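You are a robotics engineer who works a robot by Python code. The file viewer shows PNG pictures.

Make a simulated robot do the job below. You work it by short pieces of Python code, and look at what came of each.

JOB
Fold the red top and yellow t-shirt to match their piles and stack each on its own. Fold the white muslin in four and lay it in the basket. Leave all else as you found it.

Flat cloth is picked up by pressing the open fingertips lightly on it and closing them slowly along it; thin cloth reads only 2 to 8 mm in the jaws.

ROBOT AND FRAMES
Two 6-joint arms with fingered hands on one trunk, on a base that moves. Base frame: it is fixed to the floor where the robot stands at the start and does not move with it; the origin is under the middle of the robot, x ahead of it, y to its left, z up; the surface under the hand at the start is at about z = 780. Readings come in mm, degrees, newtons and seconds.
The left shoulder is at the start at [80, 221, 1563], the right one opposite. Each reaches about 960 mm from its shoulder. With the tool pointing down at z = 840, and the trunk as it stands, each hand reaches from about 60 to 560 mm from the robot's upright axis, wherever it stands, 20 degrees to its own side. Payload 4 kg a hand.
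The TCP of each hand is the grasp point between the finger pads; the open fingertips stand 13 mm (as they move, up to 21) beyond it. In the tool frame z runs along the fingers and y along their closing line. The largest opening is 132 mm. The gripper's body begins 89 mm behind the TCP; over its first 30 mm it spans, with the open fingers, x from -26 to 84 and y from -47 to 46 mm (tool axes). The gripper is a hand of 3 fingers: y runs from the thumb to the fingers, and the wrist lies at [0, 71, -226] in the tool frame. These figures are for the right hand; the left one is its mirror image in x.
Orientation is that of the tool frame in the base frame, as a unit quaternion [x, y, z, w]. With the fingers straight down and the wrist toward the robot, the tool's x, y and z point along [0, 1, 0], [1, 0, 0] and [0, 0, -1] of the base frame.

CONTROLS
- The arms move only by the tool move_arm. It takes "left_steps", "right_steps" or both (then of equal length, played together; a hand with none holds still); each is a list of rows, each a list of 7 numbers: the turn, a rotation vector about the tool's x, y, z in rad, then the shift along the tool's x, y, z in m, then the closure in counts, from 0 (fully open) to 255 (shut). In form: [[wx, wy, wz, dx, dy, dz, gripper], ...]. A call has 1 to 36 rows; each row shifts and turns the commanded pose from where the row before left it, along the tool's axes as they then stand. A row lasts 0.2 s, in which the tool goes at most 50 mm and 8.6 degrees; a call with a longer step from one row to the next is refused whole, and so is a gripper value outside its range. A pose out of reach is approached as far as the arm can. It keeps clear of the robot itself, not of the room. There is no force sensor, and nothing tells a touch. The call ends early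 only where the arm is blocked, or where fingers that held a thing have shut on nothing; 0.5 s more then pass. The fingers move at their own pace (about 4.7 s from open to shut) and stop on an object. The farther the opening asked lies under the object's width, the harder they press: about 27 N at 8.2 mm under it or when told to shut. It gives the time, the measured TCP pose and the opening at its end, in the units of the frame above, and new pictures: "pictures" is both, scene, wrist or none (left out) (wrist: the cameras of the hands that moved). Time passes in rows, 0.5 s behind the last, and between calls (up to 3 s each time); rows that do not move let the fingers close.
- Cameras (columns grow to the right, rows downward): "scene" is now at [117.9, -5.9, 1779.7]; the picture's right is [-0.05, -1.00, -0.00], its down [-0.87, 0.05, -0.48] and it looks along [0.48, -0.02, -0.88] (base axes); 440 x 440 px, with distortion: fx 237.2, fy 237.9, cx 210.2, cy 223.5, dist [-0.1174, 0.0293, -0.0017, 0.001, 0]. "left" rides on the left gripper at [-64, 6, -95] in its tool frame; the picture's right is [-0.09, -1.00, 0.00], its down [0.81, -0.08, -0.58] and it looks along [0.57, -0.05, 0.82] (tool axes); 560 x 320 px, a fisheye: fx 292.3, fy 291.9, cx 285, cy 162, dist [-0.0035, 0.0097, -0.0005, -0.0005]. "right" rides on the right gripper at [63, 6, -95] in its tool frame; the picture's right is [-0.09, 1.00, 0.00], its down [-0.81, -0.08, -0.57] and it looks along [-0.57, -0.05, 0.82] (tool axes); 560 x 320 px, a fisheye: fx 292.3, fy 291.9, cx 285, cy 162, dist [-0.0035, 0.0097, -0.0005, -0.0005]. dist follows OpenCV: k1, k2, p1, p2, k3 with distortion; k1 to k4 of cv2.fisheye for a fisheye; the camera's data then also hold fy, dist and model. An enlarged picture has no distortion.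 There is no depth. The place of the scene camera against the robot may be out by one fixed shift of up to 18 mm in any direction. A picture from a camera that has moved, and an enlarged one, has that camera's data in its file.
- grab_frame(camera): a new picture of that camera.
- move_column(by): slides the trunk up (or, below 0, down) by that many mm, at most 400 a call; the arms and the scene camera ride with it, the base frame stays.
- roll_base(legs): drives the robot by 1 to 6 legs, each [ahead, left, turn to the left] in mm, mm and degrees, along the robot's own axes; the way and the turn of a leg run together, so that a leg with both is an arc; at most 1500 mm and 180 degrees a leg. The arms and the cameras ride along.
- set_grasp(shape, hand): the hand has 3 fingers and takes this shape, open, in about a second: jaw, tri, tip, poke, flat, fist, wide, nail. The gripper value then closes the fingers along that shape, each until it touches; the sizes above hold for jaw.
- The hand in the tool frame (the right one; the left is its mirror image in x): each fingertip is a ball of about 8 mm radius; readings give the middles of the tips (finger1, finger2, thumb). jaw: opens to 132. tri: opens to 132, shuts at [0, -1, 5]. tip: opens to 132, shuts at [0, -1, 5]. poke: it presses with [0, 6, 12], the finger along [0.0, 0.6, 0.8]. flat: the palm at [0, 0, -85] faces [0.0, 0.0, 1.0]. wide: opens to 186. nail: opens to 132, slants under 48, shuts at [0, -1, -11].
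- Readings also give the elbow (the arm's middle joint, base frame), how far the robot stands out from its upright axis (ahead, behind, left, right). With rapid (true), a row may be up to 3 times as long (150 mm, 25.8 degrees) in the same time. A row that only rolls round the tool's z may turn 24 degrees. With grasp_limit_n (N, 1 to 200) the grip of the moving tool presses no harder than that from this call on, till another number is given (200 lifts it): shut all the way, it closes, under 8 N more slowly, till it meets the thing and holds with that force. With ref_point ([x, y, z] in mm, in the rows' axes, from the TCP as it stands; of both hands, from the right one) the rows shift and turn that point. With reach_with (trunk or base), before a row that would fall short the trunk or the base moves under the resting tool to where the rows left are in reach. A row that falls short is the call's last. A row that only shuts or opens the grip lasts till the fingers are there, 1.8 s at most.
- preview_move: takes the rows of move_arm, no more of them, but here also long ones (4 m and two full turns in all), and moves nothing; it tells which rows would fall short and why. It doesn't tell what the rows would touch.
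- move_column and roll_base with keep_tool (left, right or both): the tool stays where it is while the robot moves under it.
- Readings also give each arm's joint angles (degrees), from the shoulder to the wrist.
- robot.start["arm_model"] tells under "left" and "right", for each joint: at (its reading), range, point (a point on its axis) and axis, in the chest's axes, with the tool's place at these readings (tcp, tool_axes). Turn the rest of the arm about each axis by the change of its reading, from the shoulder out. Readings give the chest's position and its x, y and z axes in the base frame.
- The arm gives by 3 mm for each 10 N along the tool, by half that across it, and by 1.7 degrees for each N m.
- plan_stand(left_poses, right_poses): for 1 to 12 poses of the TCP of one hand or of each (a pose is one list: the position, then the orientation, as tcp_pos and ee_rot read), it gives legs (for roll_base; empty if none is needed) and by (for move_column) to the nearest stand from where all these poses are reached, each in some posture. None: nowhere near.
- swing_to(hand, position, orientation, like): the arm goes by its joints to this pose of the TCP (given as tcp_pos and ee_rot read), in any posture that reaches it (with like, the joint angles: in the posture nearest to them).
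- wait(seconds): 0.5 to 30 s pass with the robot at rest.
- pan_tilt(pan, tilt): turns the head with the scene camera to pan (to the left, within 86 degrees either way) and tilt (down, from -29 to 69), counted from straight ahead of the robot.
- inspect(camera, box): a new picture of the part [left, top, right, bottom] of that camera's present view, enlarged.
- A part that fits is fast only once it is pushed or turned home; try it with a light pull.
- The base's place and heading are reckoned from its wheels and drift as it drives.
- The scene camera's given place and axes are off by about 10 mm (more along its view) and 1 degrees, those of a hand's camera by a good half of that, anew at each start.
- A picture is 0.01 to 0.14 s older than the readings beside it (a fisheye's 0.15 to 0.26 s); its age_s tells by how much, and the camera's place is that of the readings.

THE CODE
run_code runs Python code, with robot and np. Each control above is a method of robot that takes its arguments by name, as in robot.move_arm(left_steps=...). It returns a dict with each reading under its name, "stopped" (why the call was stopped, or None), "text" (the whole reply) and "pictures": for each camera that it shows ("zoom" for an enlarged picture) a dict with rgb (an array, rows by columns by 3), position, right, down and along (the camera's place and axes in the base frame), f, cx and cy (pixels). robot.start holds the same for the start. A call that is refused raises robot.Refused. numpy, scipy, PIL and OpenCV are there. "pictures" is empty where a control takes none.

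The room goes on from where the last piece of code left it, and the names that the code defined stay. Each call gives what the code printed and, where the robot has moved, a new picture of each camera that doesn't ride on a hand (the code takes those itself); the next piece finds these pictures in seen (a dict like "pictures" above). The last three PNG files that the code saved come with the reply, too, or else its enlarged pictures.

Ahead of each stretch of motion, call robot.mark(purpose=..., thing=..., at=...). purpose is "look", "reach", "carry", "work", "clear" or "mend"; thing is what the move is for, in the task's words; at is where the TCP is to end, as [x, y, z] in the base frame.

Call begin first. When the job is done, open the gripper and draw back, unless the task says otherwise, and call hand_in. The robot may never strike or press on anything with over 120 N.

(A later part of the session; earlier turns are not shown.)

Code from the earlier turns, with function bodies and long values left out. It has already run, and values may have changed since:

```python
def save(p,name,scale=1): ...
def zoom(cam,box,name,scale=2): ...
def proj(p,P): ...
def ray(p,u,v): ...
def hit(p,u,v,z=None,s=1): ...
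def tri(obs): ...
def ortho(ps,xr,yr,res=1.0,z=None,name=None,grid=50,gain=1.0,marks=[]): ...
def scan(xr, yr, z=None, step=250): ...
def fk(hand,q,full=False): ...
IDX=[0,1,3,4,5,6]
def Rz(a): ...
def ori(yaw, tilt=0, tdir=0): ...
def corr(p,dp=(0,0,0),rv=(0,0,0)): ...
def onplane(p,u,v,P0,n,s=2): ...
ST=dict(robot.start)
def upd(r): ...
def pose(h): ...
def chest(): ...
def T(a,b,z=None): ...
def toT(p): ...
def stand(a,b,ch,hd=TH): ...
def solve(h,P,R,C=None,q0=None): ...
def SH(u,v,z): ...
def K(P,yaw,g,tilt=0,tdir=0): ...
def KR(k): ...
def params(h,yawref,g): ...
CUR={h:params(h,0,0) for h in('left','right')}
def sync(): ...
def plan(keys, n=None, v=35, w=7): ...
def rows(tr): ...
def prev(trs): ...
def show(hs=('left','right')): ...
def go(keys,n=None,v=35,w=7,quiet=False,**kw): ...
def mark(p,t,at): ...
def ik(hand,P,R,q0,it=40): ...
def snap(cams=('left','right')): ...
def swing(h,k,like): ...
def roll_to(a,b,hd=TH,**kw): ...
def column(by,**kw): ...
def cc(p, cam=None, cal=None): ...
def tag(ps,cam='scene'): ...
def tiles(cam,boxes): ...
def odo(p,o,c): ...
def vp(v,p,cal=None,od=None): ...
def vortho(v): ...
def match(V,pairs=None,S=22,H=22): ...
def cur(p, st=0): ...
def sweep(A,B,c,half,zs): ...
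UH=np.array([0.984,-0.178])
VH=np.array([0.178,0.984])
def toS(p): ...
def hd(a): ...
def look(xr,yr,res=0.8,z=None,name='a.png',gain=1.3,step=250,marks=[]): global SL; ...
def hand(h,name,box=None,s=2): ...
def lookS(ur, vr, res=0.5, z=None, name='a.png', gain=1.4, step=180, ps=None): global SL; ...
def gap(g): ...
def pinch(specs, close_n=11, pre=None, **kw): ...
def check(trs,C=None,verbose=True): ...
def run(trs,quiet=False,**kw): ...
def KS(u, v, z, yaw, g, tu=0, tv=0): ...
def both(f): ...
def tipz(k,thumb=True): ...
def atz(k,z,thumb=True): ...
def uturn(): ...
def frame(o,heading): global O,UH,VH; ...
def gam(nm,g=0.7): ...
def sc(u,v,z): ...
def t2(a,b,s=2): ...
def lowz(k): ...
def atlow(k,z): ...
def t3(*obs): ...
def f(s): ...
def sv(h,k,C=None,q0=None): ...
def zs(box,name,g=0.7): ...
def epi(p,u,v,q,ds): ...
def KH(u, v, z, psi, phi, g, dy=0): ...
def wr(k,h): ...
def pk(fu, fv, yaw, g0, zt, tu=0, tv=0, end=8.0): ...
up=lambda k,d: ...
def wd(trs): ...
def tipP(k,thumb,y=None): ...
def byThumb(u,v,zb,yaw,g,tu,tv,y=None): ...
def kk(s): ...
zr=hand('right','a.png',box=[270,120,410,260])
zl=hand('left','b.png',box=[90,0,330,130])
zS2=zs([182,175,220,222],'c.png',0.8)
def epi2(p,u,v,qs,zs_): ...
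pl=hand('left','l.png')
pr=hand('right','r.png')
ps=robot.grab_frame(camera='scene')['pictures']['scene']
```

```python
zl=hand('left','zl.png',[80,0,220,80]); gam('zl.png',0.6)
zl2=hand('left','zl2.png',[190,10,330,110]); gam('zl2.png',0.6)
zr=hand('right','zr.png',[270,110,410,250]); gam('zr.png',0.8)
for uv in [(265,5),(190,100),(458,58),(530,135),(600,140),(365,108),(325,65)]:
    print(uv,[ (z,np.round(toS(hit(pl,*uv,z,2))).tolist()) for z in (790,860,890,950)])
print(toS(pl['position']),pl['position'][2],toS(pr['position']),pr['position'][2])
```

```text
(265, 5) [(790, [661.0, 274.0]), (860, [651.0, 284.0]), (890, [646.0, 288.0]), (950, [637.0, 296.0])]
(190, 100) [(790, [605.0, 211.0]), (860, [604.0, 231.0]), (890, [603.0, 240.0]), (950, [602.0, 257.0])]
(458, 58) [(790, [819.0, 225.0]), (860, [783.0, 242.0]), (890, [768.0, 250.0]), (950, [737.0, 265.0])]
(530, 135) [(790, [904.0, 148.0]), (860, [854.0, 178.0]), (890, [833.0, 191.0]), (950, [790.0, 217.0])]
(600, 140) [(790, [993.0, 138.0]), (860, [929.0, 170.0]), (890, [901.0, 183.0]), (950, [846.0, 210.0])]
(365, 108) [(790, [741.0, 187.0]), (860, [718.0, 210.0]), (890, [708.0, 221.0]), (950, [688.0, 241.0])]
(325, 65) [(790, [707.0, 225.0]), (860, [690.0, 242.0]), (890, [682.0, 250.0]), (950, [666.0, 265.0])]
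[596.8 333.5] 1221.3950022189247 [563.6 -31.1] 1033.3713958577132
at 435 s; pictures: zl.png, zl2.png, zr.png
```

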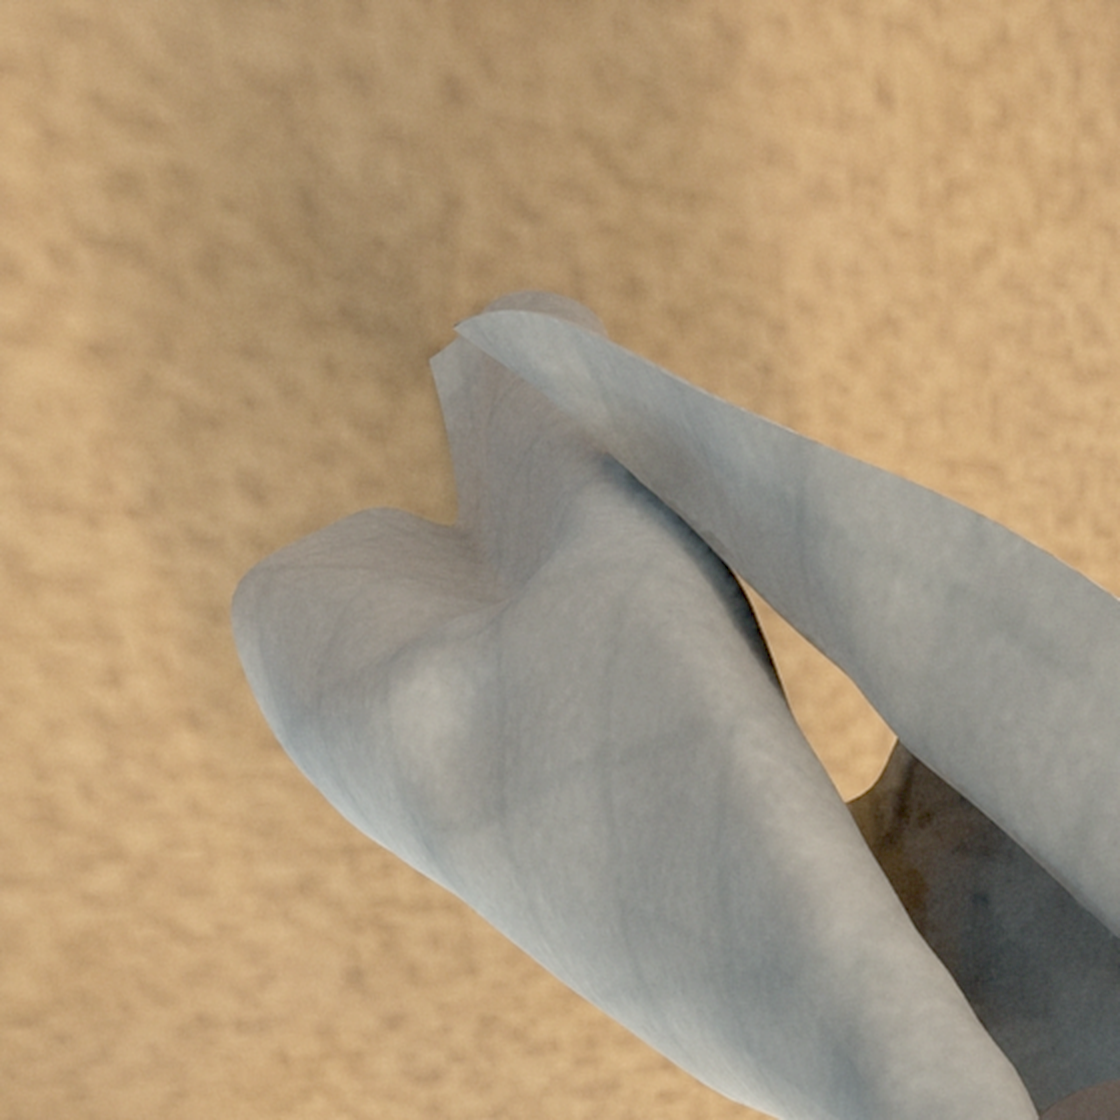

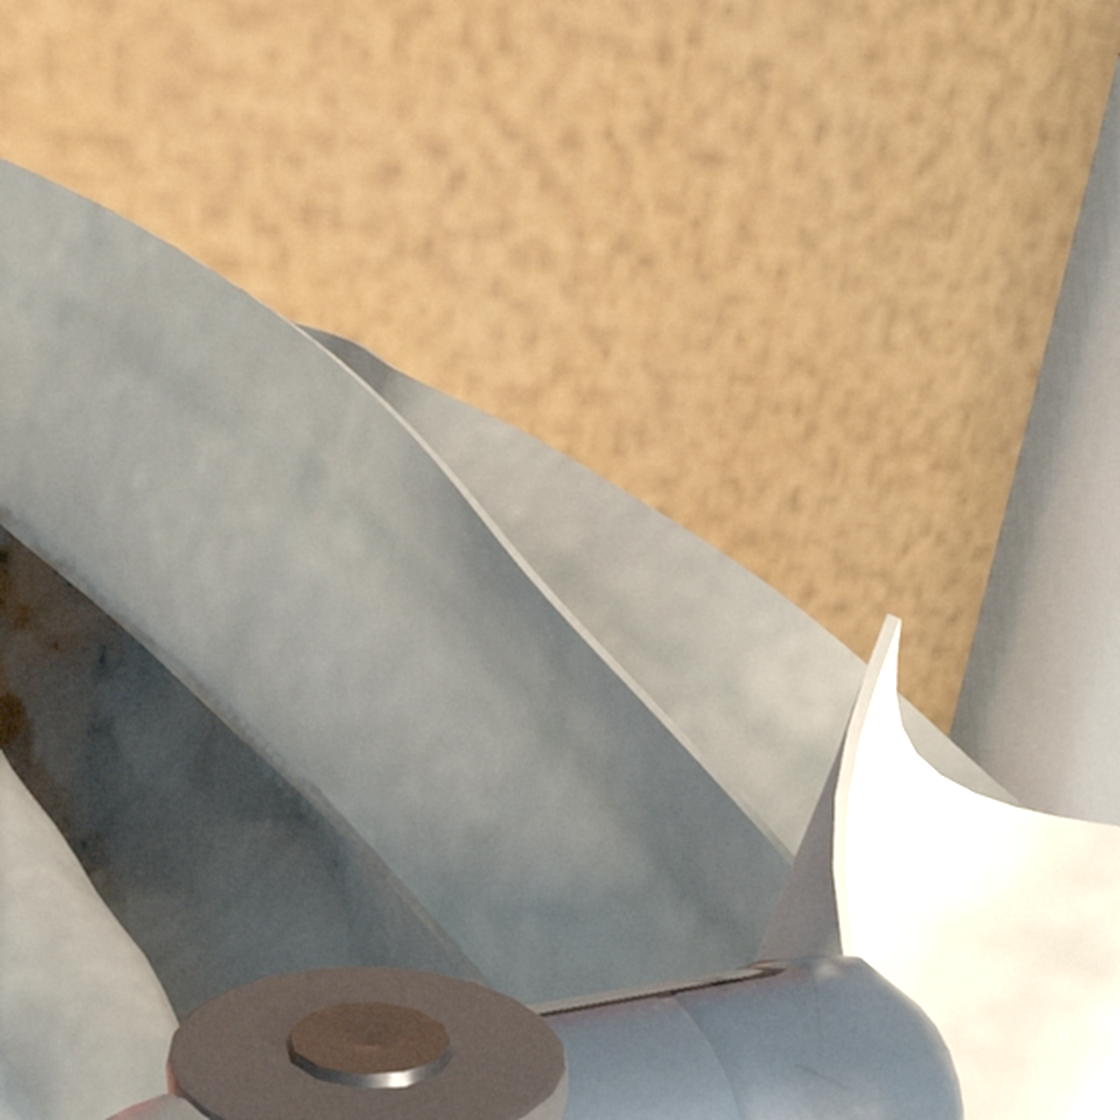

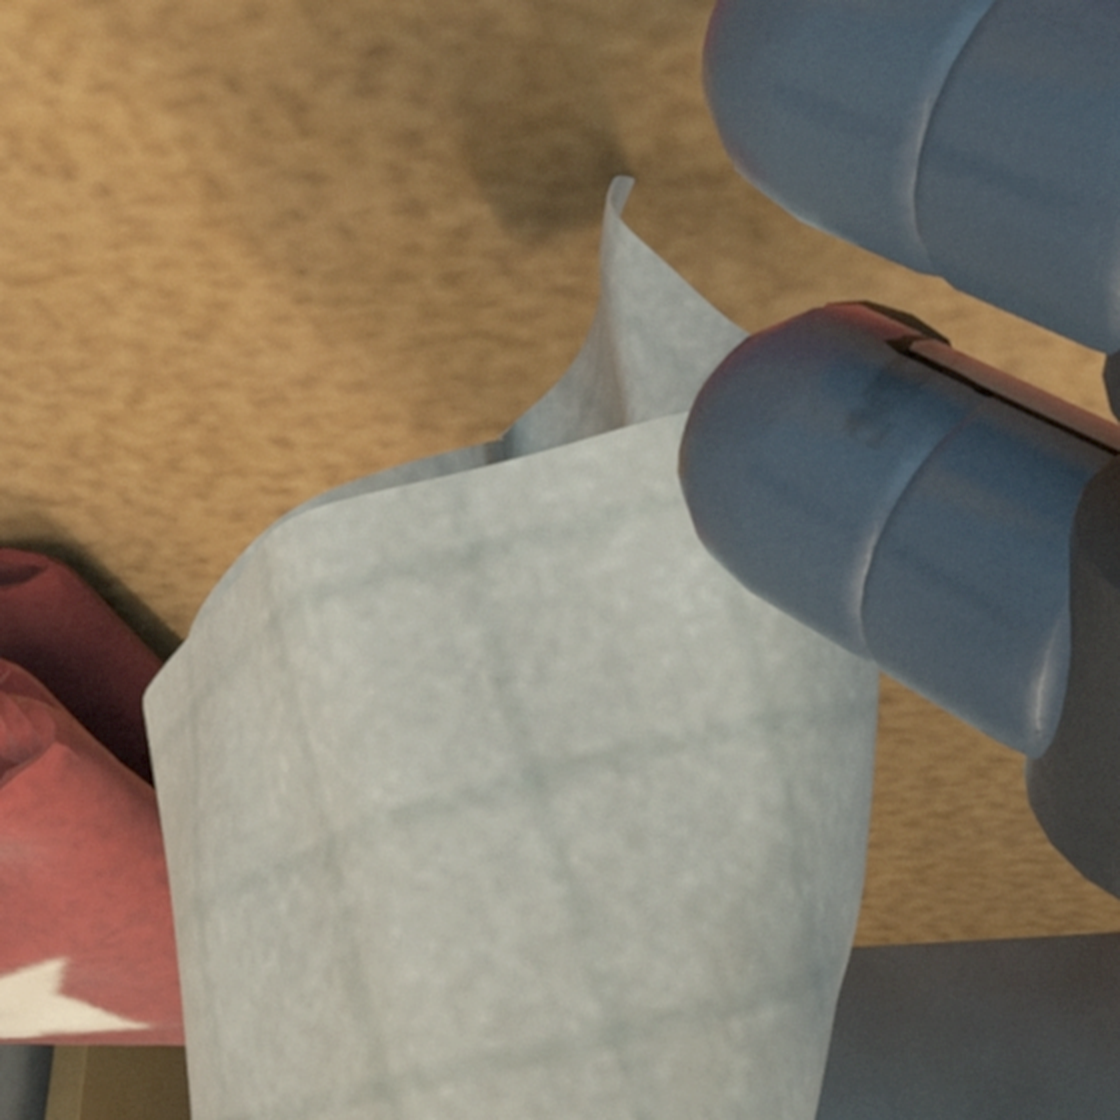

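```python
def tst(kl,kr,C=None,tag=''):
    o=[]
    for h,k in(('left',kl),('right',kr)):
        if k is None: continue
        q,e=solve(h,k[:3],KR(k),C,np.array(ST[h+'_joint angles'],float))
        if e>1: q,e=solve(h,k[:3],KR(k),C)
        w=wr(k,h); o.append(f"{h[0]} q{q[IDX].astype(int).tolist()} e{e} w{np.round(toS(w)).tolist()},{w[2]:.0f}")
    print(tag,' | '.join(o), '' if kl is None or kr is None else round(np.linalg.norm(wr(kl,'left')-wr(kr,'right'))))
print('present')
for (a,b,z,yaw,tu,tv) in [(660,230,1190,-110,20,28),(660,230,1190,-110,30,15),(660,230,1190,-100,30,15),(660,270,1190,-110,25,20),(640,230,1190,-110,30,20),(680,230,1190,-90,30,20)]:
    tst(KS(a,b,z,yaw,255,tu,tv),None,tag=str((a,b,z,yaw,tu,tv)))
print('right grasp')
for psi,phi in [(20,10),(20,25),(35,10),(35,25),(45,20)]:
    for dy in (180,0):
        tst(None,KH(640,220,935,psi,phi,190,dy),tag=str((psi,phi,dy)))
print('drape')
def frame(ph,c):
    e=np.array([-np.sin(np.radians(ph)),np.cos(np.radians(ph))]); n=np.array([e[1],-e[0]]); return np.array(c,float),e,n
for ch,ba in((1420,73),(1520,73),(1520,40)):
    C=stand(ba,224,ch); print('chest',ch,ba)
    c,e,n=frame(-45,(570,290))
    for s,z in((-40,1075),(60,960),(190,850),(20,800)):
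        L=c+125*e+s*n; R=c-125*e+s*n
        tst(KS(*L,z,-80,255,5,-30),KS(*R,z,160,255,35,0),C,str((s,z)))
```

```text
present
(660, 230, 1190, -110, 20, 28) l q[-42, 40, 88, -87, -113, -116] e0.0 w[568.0, 69.0],1338 
(660, 230, 1190, -110, 30, 15) l q[-41, 34, 102, -78, -110, -108] e0.1 w[532.0, 111.0],1350 
(660, 230, 1190, -100, 30, 15) l q[-41, 35, 100, -79, -115, -101] e3.5 w[542.0, 107.0],1355 
(660, 270, 1190, -110, 25, 20) l q[-38, 34, 102, -80, -110, -116] e0.1 w[549.0, 134.0],1349 
(640, 230, 1190, -110, 30, 20) l q[-44, 33, 102, -84, -111, -110] e0.0 w[514.0, 96.0],1339 
(680, 230, 1190, -90, 30, 20) l q[-40, 37, 94, -82, -115, -92] e18.5 w[576.0, 89.0],1350 
right grasp
(20, 10, 180) r q[-39, -7, 92, -84, -59, -5] e0.1 w[407.0, 211.0],974 
(20, 10, 0) r q[-14, -9, 94, 85, -46, 6] e0.1 w[455.0, 77.0],974 
(20, 25, 180) r q[-38, -5, 100, -67, -64, -31] e0.1 w[423.0, 217.0],1031 
(20, 25, 0) r q[-14, -8, 102, -117, 53, -143] e0.2 w[472.0, 83.0],1031 
(35, 10, 180) r q[-29, -11, 95, -85, -34, -8] e0.0 w[417.0, 150.0],974 
(35, 10, 0) r q[-5, -4, 89, 84, -70, 4] e0.0 w[498.0, 34.0],974 
(35, 25, 180) r q[-29, -9, 103, -57, -43, -45] e0.1 w[432.0, 161.0],1031 
(35, 25, 0) r q[-7, -3, 97, -111, 74, -153] e0.0 w[513.0, 44.0],1031 
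(45, 20, 180) r q[-22, -10, 101, -48, -25, -52] e0.0 w[440.0, 120.0],1012 
(45, 20, 0) r q[-2, 1, 89, -105, 85, -165] e0.0 w[540.0, 20.0],1012 
drape
chest 1420 73
(-40, 1075) l q[3, 15, 115, -7, -115, -89] e67.3 w[622.0, 459.0],1306 | r q[-65, -9, 136, -70, -91, -117] e0.1 w[269.0, 254.0],1222 417
(60, 960) l q[-6, 28, 83, -10, -113, -78] e0.0 w[693.0, 388.0],1191 | r q[-44, -18, 124, -63, -65, -105] e0.0 w[340.0, 184.0],1107 417
(190, 850) l q[-13, 57, 10, -9, -71, -63] e10.1 w[785.0, 297.0],1081 | r q[-17, -13, 101, -63, -33, -100] e0.0 w[432.0, 92.0],997 417
(20, 800) l q[-3, 21, 66, -9, -90, -77] e0.2 w[664.0, 417.0],1031 | r q[-53, -16, 95, -77, -64, -74] e0.2 w[312.0, 212.0],947 417
chest 1520 73
(-40, 1075) l q[2, 15, 102, -10, -115, -87] e17.0 w[622.0, 459.0],1306 | r q[-65, -15, 124, -71, -85, -99] e0.2 w[269.0, 254.0],1222 417
(60, 960) l q[-6, 26, 69, -9, -98, -75] e0.1 w[693.0, 388.0],1191 | r q[-44, -19, 107, -71, -58, -87] e0.3 w[340.0, 184.0],1107 417
(190, 850) l q[-14, 51, 7, -11, -55, -58] e48.8 w[785.0, 297.0],1081 | r q[-17, -9, 80, -90, -29, -68] e0.1 w[432.0, 92.0],997 417
(20, 800) l q[-3, 30, 33, -10, -66, -73] e0.0 w[664.0, 417.0],1031 | r q[-53, -9, 70, -86, -62, -54] e0.0 w[312.0, 212.0],947 417
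chest 1520 40
(-40, 1075) l q[2, 21, 94, -10, -115, -87] e9.2 w[622.0, 459.0],1306 | r q[-59, -13, 122, -68, -80, -102] e0.0 w[269.0, 254.0],1222 417
(60, 960) l q[-6, 32, 58, -9, -94, -75] e0.2 w[693.0, 388.0],1191 | r q[-39, -15, 104, -70, -54, -90] e0.1 w[340.0, 184.0],1107 417
(190, 850) l q[-13, 50, 10, -12, -57, -58] e69.8 w[785.0, 297.0],1081 | r q[-16, -4, 75, -91, -28, -68] e0.1 w[432.0, 92.0],997 417
(20, 800) l q[-3, 40, 17, -11, -59, -71] e11.1 w[664.0, 417.0],1031 | r q[-48, -6, 67, -88, -57, -54] e0.0 w[312.0, 212.0],947 417
at 435 s; pictures: none, as the robot has not moved
```

```python
for (a,b,z) in [(720,160,1180),(720,200,1180),(700,200,1175)]:
    for rot,ln in((45,36),(35,36)):
        kl=KS(a,b,z,-176+rot,255,ln*np.cos(np.radians(rot-3)),ln*np.sin(np.radians(rot-3)))
        for d in(100,-15):
            psi=8; kr=KH(a-23-d*np.cos(np.radians(psi)),b-d*np.sin(np.radians(psi)),z-255+0.2*d,psi,15,190,180)
            tst(kl,kr,None,str((a,b,z,rot,d)))
print('drape')
for ch,ba in((1420,73),(1490,73)):
    C=stand(ba,224,ch); print('chest',ch,ba)
    c,e,n=frame(-38,(575,200))
    for s,z,kl,kr in((-40,1075,(-120,30,-5),(135,30,25)),(60,960,(-105,25,-10),(145,30,15)),(190,860,(-95,22,-20),(155,30,5)),(20,800,(-80,8,-30),(175,35,3))):
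        L=c+125*e+s*n; R=c-125*e+s*n
        tst(KS(*L,z,kl[0],255,*kl[1:]),KS(*R,z,kr[0],255,*kr[1:]),C,str((s,z)))
```

```text
(720, 160, 1180, 45, 100) l q[-44, 44, 76, -78, -98, -116] e0.0 w[585.0, 26.0],1321 | r q[-40, -14, 103, -78, -73, -12] e0.0 w[372.0, 186.0],1003 414
(720, 160, 1180, 45, -15) l q[-44, 44, 76, -78, -98, -116] e0.0 w[585.0, 26.0],1321 | r q[-31, 2, 83, -80, -63, -10] e0.0 w[486.0, 202.0],980 396
(720, 160, 1180, 35, 100) l q[-44, 40, 85, -73, -90, -122] e0.0 w[564.0, 52.0],1321 | r q[-40, -14, 103, -78, -73, -12] e0.0 w[372.0, 186.0],1003 395
(720, 160, 1180, 35, -15) l q[-44, 40, 85, -73, -90, -122] e0.0 w[564.0, 52.0],1321 | r q[-31, 2, 83, -80, -63, -10] e0.0 w[486.0, 202.0],980 380
(720, 200, 1180, 45, 100) l q[-41, 40, 84, -77, -96, -120] e0.1 w[585.0, 66.0],1321 | r q[-45, -10, 99, -78, -78, -12] e0.0 w[372.0, 226.0],1003 414
(720, 200, 1180, 45, -15) l q[-41, 40, 84, -77, -96, -120] e0.1 w[585.0, 66.0],1321 | r q[-35, 6, 79, -80, -68, -8] e0.0 w[486.0, 242.0],980 396
(720, 200, 1180, 35, 100) l q[-40, 36, 92, -71, -89, -126] e0.0 w[564.0, 92.0],1321 | r q[-45, -10, 99, -78, -78, -12] e0.0 w[372.0, 226.0],1003 395
(720, 200, 1180, 35, -15) l q[-40, 36, 92, -71, -89, -126] e0.0 w[564.0, 92.0],1321 | r q[-35, 6, 79, -80, -68, -8] e0.0 w[486.0, 242.0],980 380
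(700, 200, 1175, 45, 100) l q[-42, 38, 88, -78, -97, -121] e0.1 w[565.0, 66.0],1316 | r q[-48, -12, 100, -79, -81, -10] e0.0 w[352.0, 226.0],998 414
(700, 200, 1175, 45, -15) l q[-42, 38, 88, -78, -97, -121] e0.1 w[565.0, 66.0],1316 | r q[-37, 3, 81, -80, -69, -8] e0.0 w[466.0, 242.0],975 396
(700, 200, 1175, 35, 100) l q[-42, 34, 96, -72, -90, -126] e0.0 w[544.0, 92.0],1316 | r q[-48, -12, 100, -79, -81, -10] e0.0 w[352.0, 226.0],998 395
(700, 200, 1175, 35, -15) l q[-42, 34, 96, -72, -90, -126] e0.0 w[544.0, 92.0],1316 | r q[-37, 3, 81, -80, -69, -8] e0.0 w[466.0, 242.0],975 380
drape
chest 1420 73
(-40, 1075) l q[-27, 7, 125, -49, -96, -104] e0.0 w[476.0, 280.0],1257 | r q[-31, -21, 147, -36, -81, -98] e30.0 w[308.0, 86.0],1246 256
(60, 960) l q[-26, 18, 94, -41, -93, -78] e0.0 w[585.0, 231.0],1165 | r q[-12, -22, 130, -28, -52, -116] e0.0 w[380.0, 52.0],1130 274
(190, 860) l q[-25, 42, 39, -30, -71, -54] e0.0 w[708.0, 190.0],1078 | r q[1, -9, 102, -24, -29, -135] e0.2 w[478.0, -3.0],1025 305
(20, 800) l q[-12, 20, 67, -9, -89, -67] e0.0 w[647.0, 339.0],1030 | r q[-25, -26, 101, -85, -26, -82] e0.1 w[326.0, 85.0],945 418
chest 1490 73
(-40, 1075) l q[-27, 1, 119, -49, -88, -95] e0.2 w[476.0, 280.0],1257 | r q[-28, -30, 143, -34, -68, -93] e0.0 w[308.0, 86.0],1246 256
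(60, 960) l q[-26, 16, 85, -41, -85, -71] e0.0 w[585.0, 231.0],1165 | r q[-12, -23, 119, -34, -42, -107] e0.1 w[380.0, 52.0],1130 274
(190, 860) l q[-25, 51, 10, 144, 53, 138] e15.8 w[708.0, 190.0],1078 | r q[1, -7, 88, -38, -19, -120] e0.0 w[478.0, -3.0],1025 305
(20, 800) l q[-12, 24, 49, -10, -75, -64] e0.0 w[647.0, 339.0],1030 | r q[-25, -21, 85, -107, -27, -57] e0.2 w[326.0, 85.0],945 418
at 435 s; pictures: none, as the robot has not moved
```

```python
kl=KS(720,195,1180,-131,255,36*np.cos(np.radians(42)),36*np.sin(np.radians(42)))
kl[3]=CUR['left'][3]+45
kr=KH(590,182,945,8,15,180,180)
klm=CUR['left']+0.6*(kl-CUR['left']); krm=CUR['right']+0.5*(kr-CUR['right']); krm[:2]+=(-18*UH)
trs=plan({'left':[klm,kl],'right':[krm,kr]},n=[7,7]); print(check(trs),wd(trs))
mark('reach','white muslin',kr); run(trs)
robot.wait(seconds=1.0)
pl=hand('left','l.png'); pr=hand('right','r.png')
```

```text
left 14 rows; min [ -41.   12.   83.  -77.  -96. -156.] max [ -28.   41.  128.  -31.  -70. -119.] maxstep 5.0 bad []
right 14 rows; min [ -46.  -17.  101.  -78.  -79. -150.] max [ -1.  -3. 124.  -3. -56. -11.] maxstep 14.0 bad []
True [294. 277. 258. 242. 234. 238. 251. 269. 289. 312. 338. 362. 385. 404. 419.]
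left pos [738.4, 100.3, 1180.6] cmd [ 739.1  100.6 1180.  -138.3   29.6   20.4  255. ] w 3.8 tips [[-12.1, 0.8, 1.3], [12.8, 6.6, 4.1], [-0.2, -2.3, -0.6]] q [-41.7, 40.2, 0.0, 84.7, -77.3, -96.3, -119.8]
right pos [607.8, 103.8, 945.6] cmd [608.5 104.5 945.   90.6  75.    0.8 180. ] w 39.1 tips [[12.4, 26.6, 5.2], [-11.5, 26.0, 5.1], [0.5, -28.1, 4.5]] q [-46.3, -11.7, 0.0, 101.0, -78.9, -79.3, -11.0]
base [101.4, 213.1, -7.5] chest [103.2, 210.5, 1420.2] t 438.5
at 440 s; pictures: scene, l.png, r.png
```

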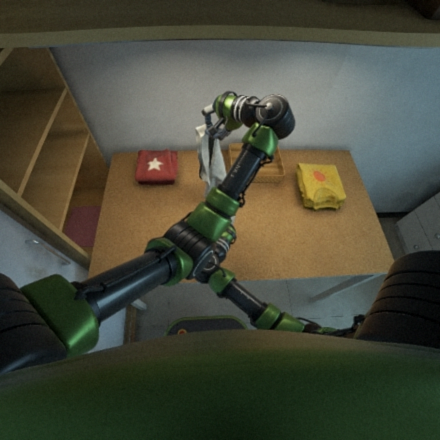

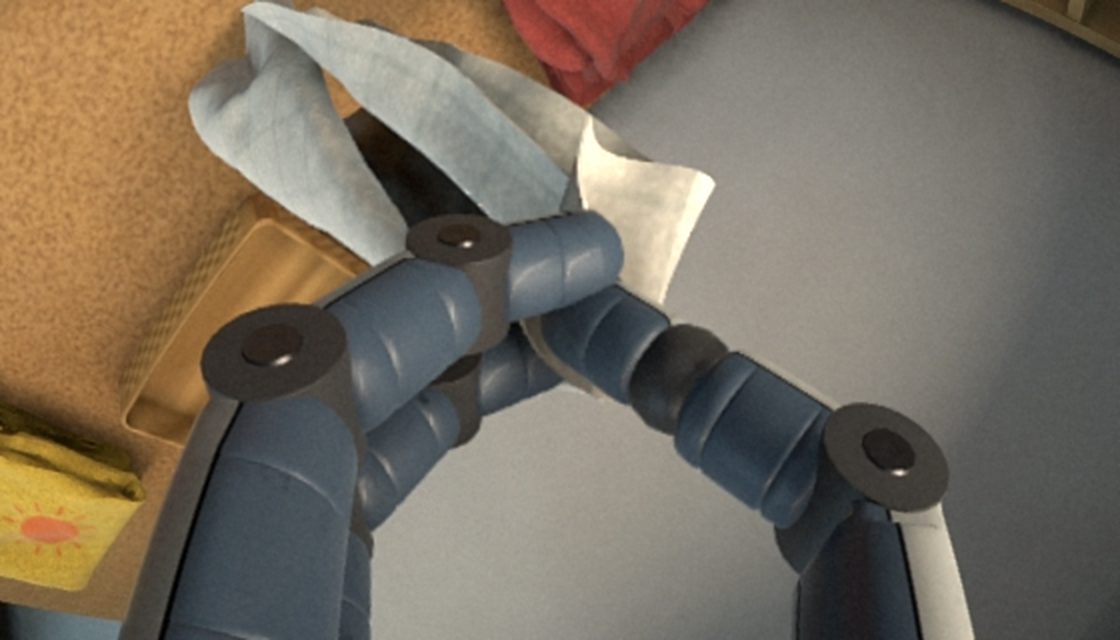

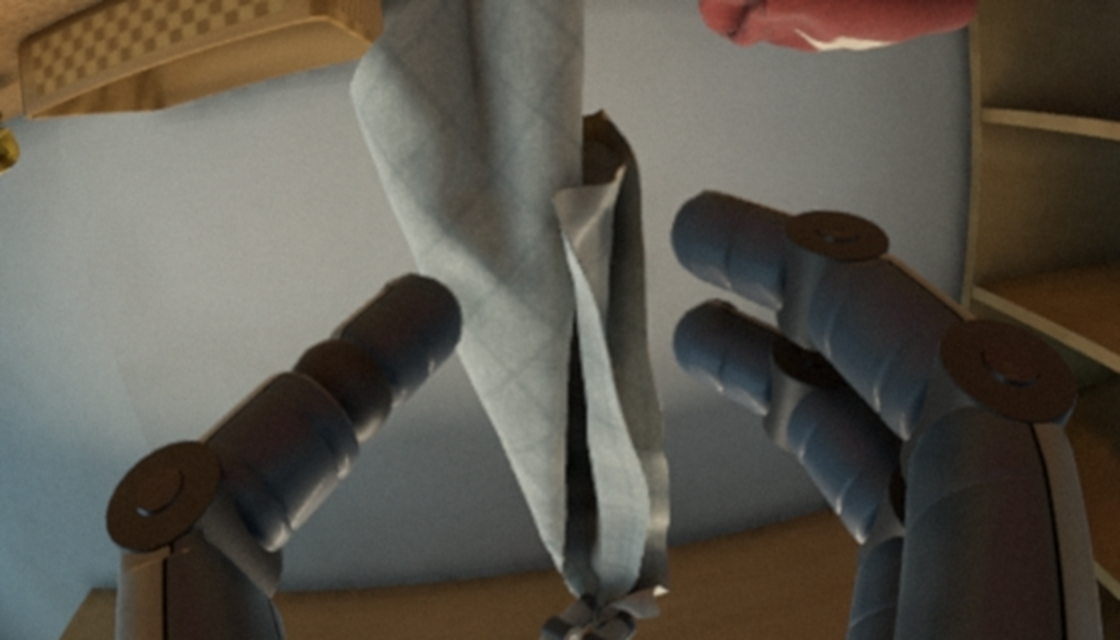

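```python
zr=hand('right','zr.png',[230,30,370,170]); gam('zr.png',0.7)
zl=hand('left','zl.png',[90,0,230,80]); gam('zl.png',0.7)
zS=zs([175,100,255,200],'zs.png',0.7)
print(t2((pl,243,10),(pr,553,200)))
```

```text
(array([685.6, 189.2]), np.float64(939.9), 0.5)
at 440 s; pictures: zr.png, zl.png, zs.png
```

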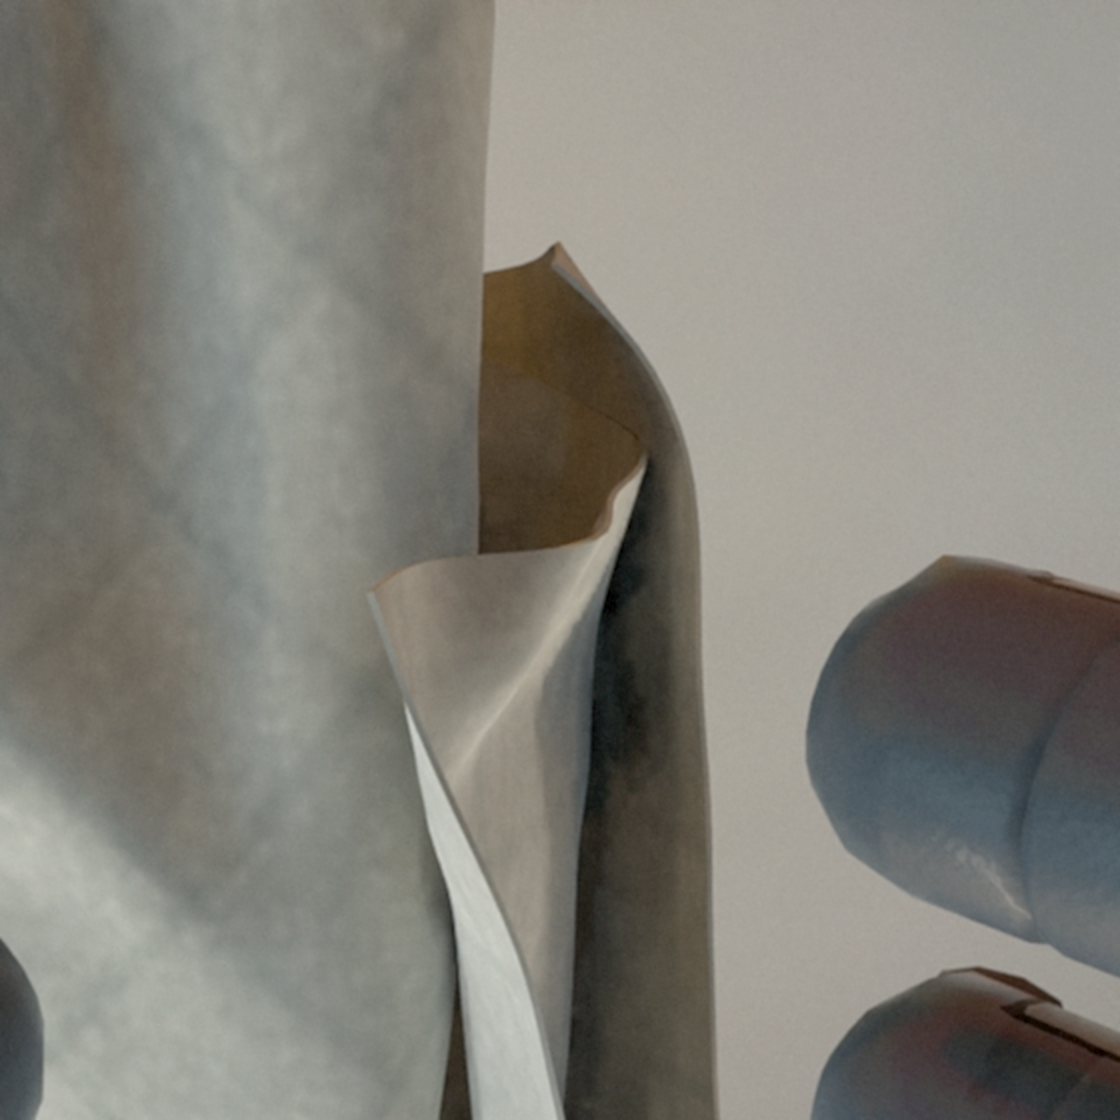

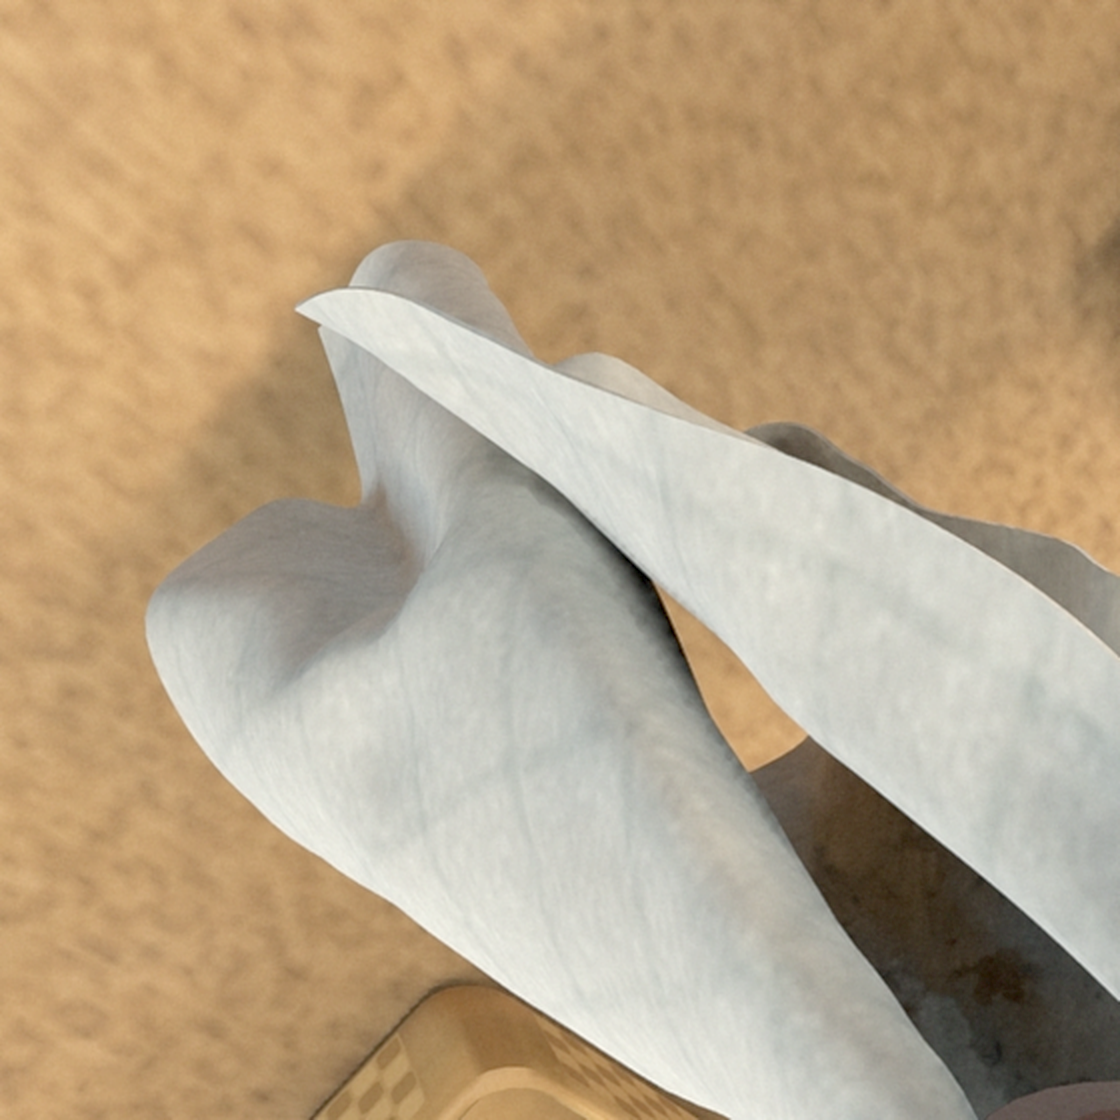

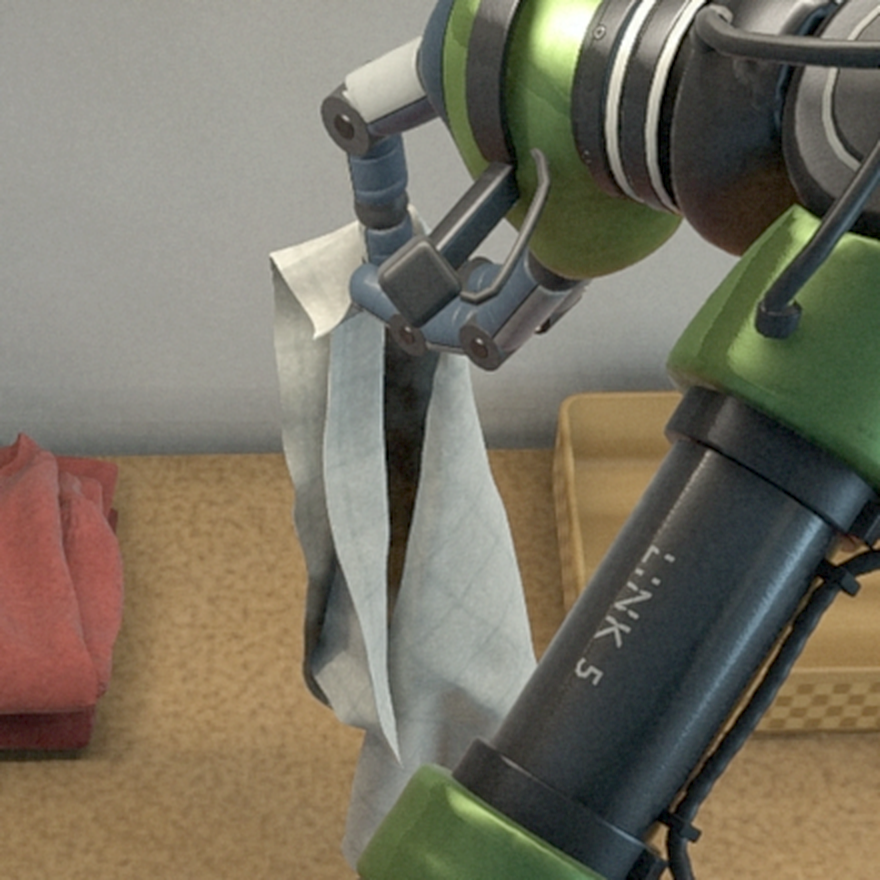

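```python
print(t3((zl,296,310),(zr,370,594),(zS,399,765)), t2((zl,296,310),(zr,370,594)))
def curve_match(pa,A,pb,B):
    B=np.array(B,float); Bd=np.concatenate([np.linspace(B[i],B[i+1],40) for i in range(len(B)-1)])
    for a in A:
        o=[]
        for b in Bd:
            X,e=tri([(pa,a[0]/2,a[1]/2),(pb,b[0]/2,b[1]/2)]); o.append((e[0],X,b))
        e,X,b=min(o,key=lambda t:t[0]); print(a,np.round(b),toS(X),round(X[2],1),e)
print('DA (scene/right)')
curve_match(zr,[(405,700),(460,820),(520,950),(555,1100)],zS,[(399,765),(387,730),(376,680),(365,620),(350,570),(331,530),(324,460),(326,400),(331,340)])
print('DA (left/right)')
curve_match(zr,[(385,640),(405,700),(460,820),(520,950),(555,1100)],zl,[(296,310),(320,294),(350,288),(400,296),(470,332),(550,368),(650,408),(750,438),(850,478),(930,520),(1020,578),(1120,660)])
print('DC (scene/right)')
curve_match(zr,[(410,566),(480,555),(590,540),(612,495),(648,455)],zS,[(399,765),(385,738),(362,728),(345,722),(331,708),(312,675)])
print('ridge', )
curve_match(zr,[(490,100),(482,300),(478,500)],zl,[(350,288),(380,247),(430,243),(480,275),(530,355)])
for uv in [(650,585),(700,690),(750,770),(850,940)]: print(uv,[(z,np.round(toS(hit(zl,*uv,z,2))).tolist()) for z in (940,960,1000)])
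```

```text
(array([686.2, 188.8]), np.float64(940.0), [1.9, 0.9, 2.2]) (array([684.5, 188.3]), np.float64(938.9), 0.0)
DA (scene/right)
(405, 700) [397. 761.] [684.7 190.5] 948.7 0.0
(460, 820) [386. 724.] [693.7 195.3] 962.9 0.0
(520, 950) [355. 588.] [742.5 206.2] 993.1 0.0
(555, 1100) [353. 579.] [732.7 207.6] 1009.8 0.0
DA (left/right)
(385, 640) [301. 307.] [683.9 189.2] 943.0 0.0
(405, 700) [308. 302.] [683.2 190.4] 948.4 0.0
(460, 820) [336. 291.] [682.4 194.2] 959.9 0.0
(520, 950) [394. 295.] [683.9 198.8] 973.7 0.0
(555, 1100) [454. 324.] [686.2 201.3] 990.5 0.0
DC (scene/right)
(410, 566) [388. 744.] [701.2 193.7] 939.1 0.0
(480, 555) [370. 731.] [707.8 201.4] 939.7 0.0
(590, 540) [341. 718.] [715.1 214. ] 940.5 0.0
(612, 495) [331. 707.] [723.7 218.2] 937.3 0.0
(648, 455) [312. 676.] [742.9 226.1] 935.5 0.3
ridge
(490, 100) [385. 247.] [694.6 204.3] 899.1 0.0
(482, 300) [374. 255.] [691.2 201.6] 915.4 0.0
(478, 500) [365. 267.] [688.2 199.3] 932.2 0.0
(650, 585) [(940, [738.0, 194.0]), (960, [731.0, 194.0]), (1000, [716.0, 195.0])]
(700, 690) [(940, [754.0, 187.0]), (960, [746.0, 188.0]), (1000, [730.0, 189.0])]
(750, 770) [(940, [769.0, 182.0]), (960, [760.0, 183.0]), (1000, [742.0, 185.0])]
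(850, 940) [(940, [806.0, 170.0]), (960, [794.0, 172.0]), (1000, [771.0, 175.0])]
at 440 s; pictures: none, as the robot has not moved
```

```python
k1=KH(655,187,962,12,12,188,180); k2=KH(694,196,958,12,12,188,180)
trs=plan({'right':[k1,k2]},n=[3,3]); print(check(trs))
mark('reach','white muslin',k2); run(trs)
pl=hand('left','l.png'); pr=hand('right','r.png'); zl=hand('left','zl.png',[70,0,210,80]); gam('zl.png',0.7)
```

```text
right 6 rows; min [-46. -11.  89. -80. -79. -12.] max [-35.   0. 100. -78. -64. -11.] maxstep 5.0 bad []
True
right pos [712.9, 104.5, 958.9] cmd [713.5 105.  958.   94.6  77.7   6.3 188. ] w 33.2 tips [[12.1, 24.4, 5.5], [-12.0, 25.0, 5.9], [0.2, -27.0, 3.8]] q [-35.1, -0.5, 0.0, 90.3, -80.3, -64.0, -11.7]
base [101.4, 213.1, -7.5] chest [103.9, 210.8, 1420.2] t 441.5
at 442 s; pictures: scene, l.png, r.png, zl.png
```

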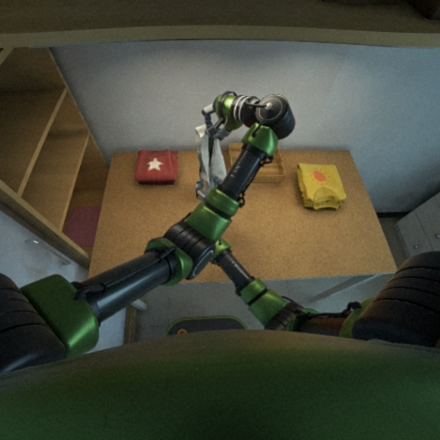

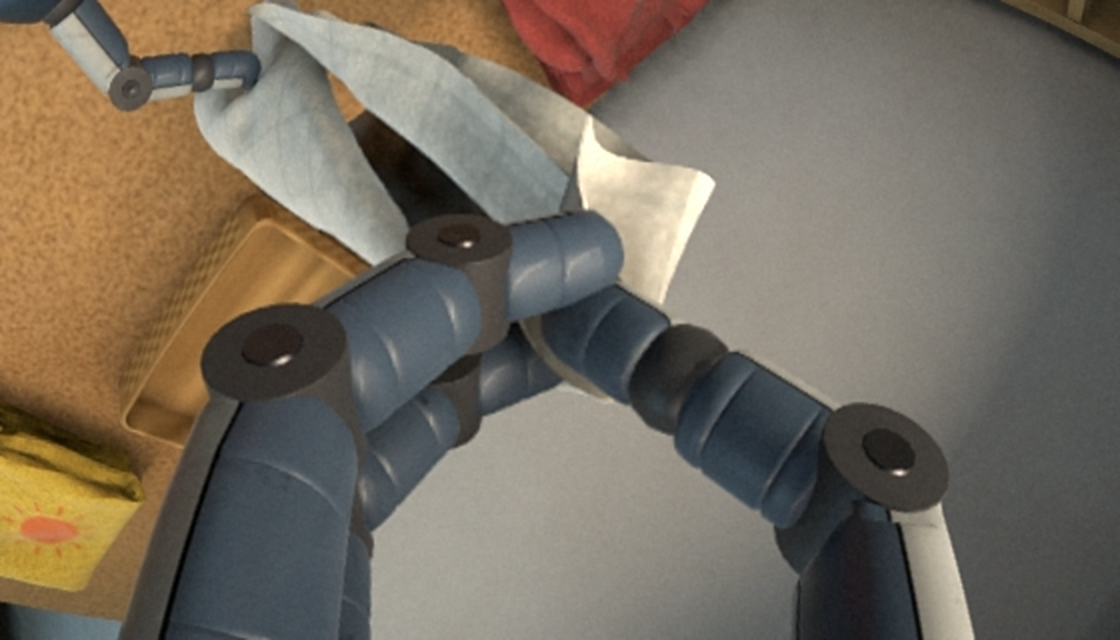

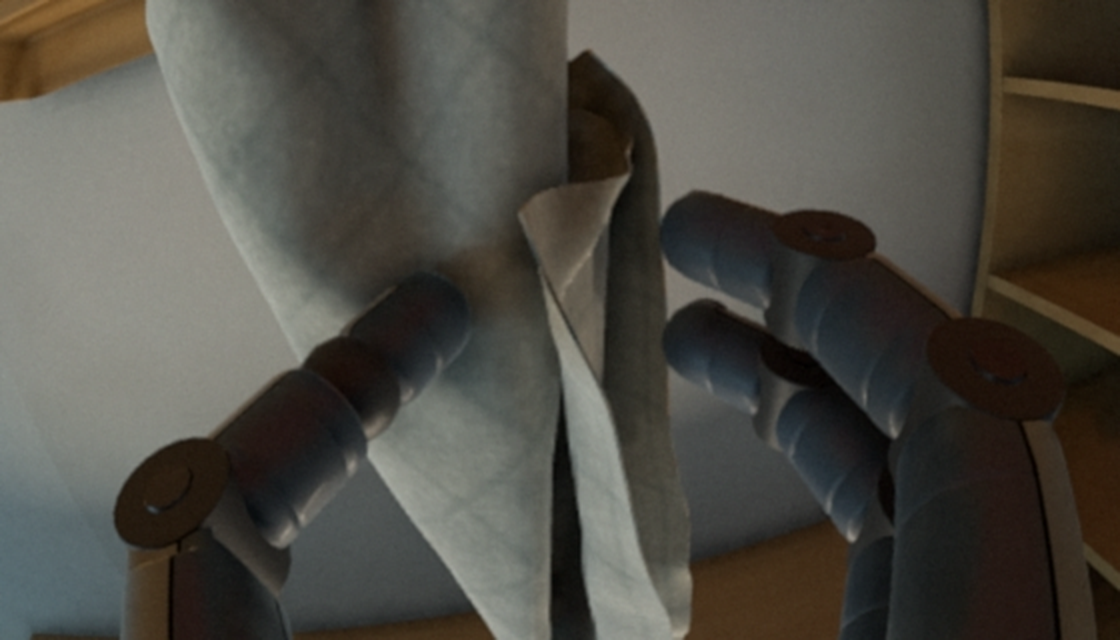

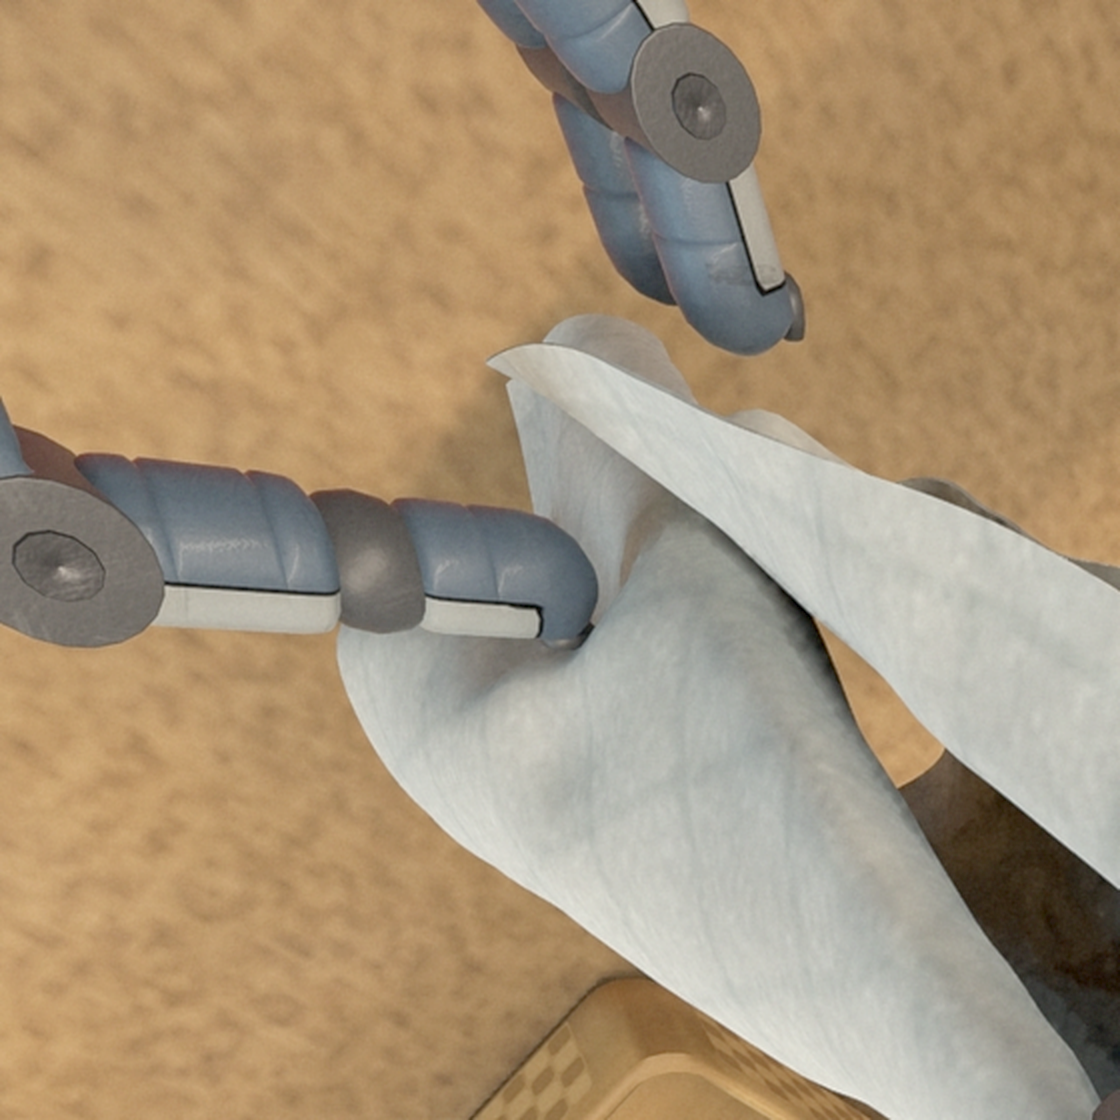

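```python
k3=KH(696,197,958,12,12,255,180)
trs=plan({'right':[k3,k3]},n=[7,2]); run(trs)
pr=hand('right','r.png'); zl=hand('left','zl.png',[70,0,210,80]); gam('zl.png',0.7)
```

```text
right pos [715.0, 105.1, 958.9] cmd [715.6 105.7 958.   94.6  77.7   6.3 255. ] w 4.2 tips [[11.8, 4.5, 2.4], [-12.0, 4.5, 2.5], [-0.3, -3.1, -0.6]] q [-35.1, -0.1, 0.0, 89.9, -80.3, -64.0, -11.7]
base [101.4, 213.1, -7.5] chest [103.6, 210.7, 1420.2] t 445.4
at 446 s; pictures: scene, r.png, zl.png
```

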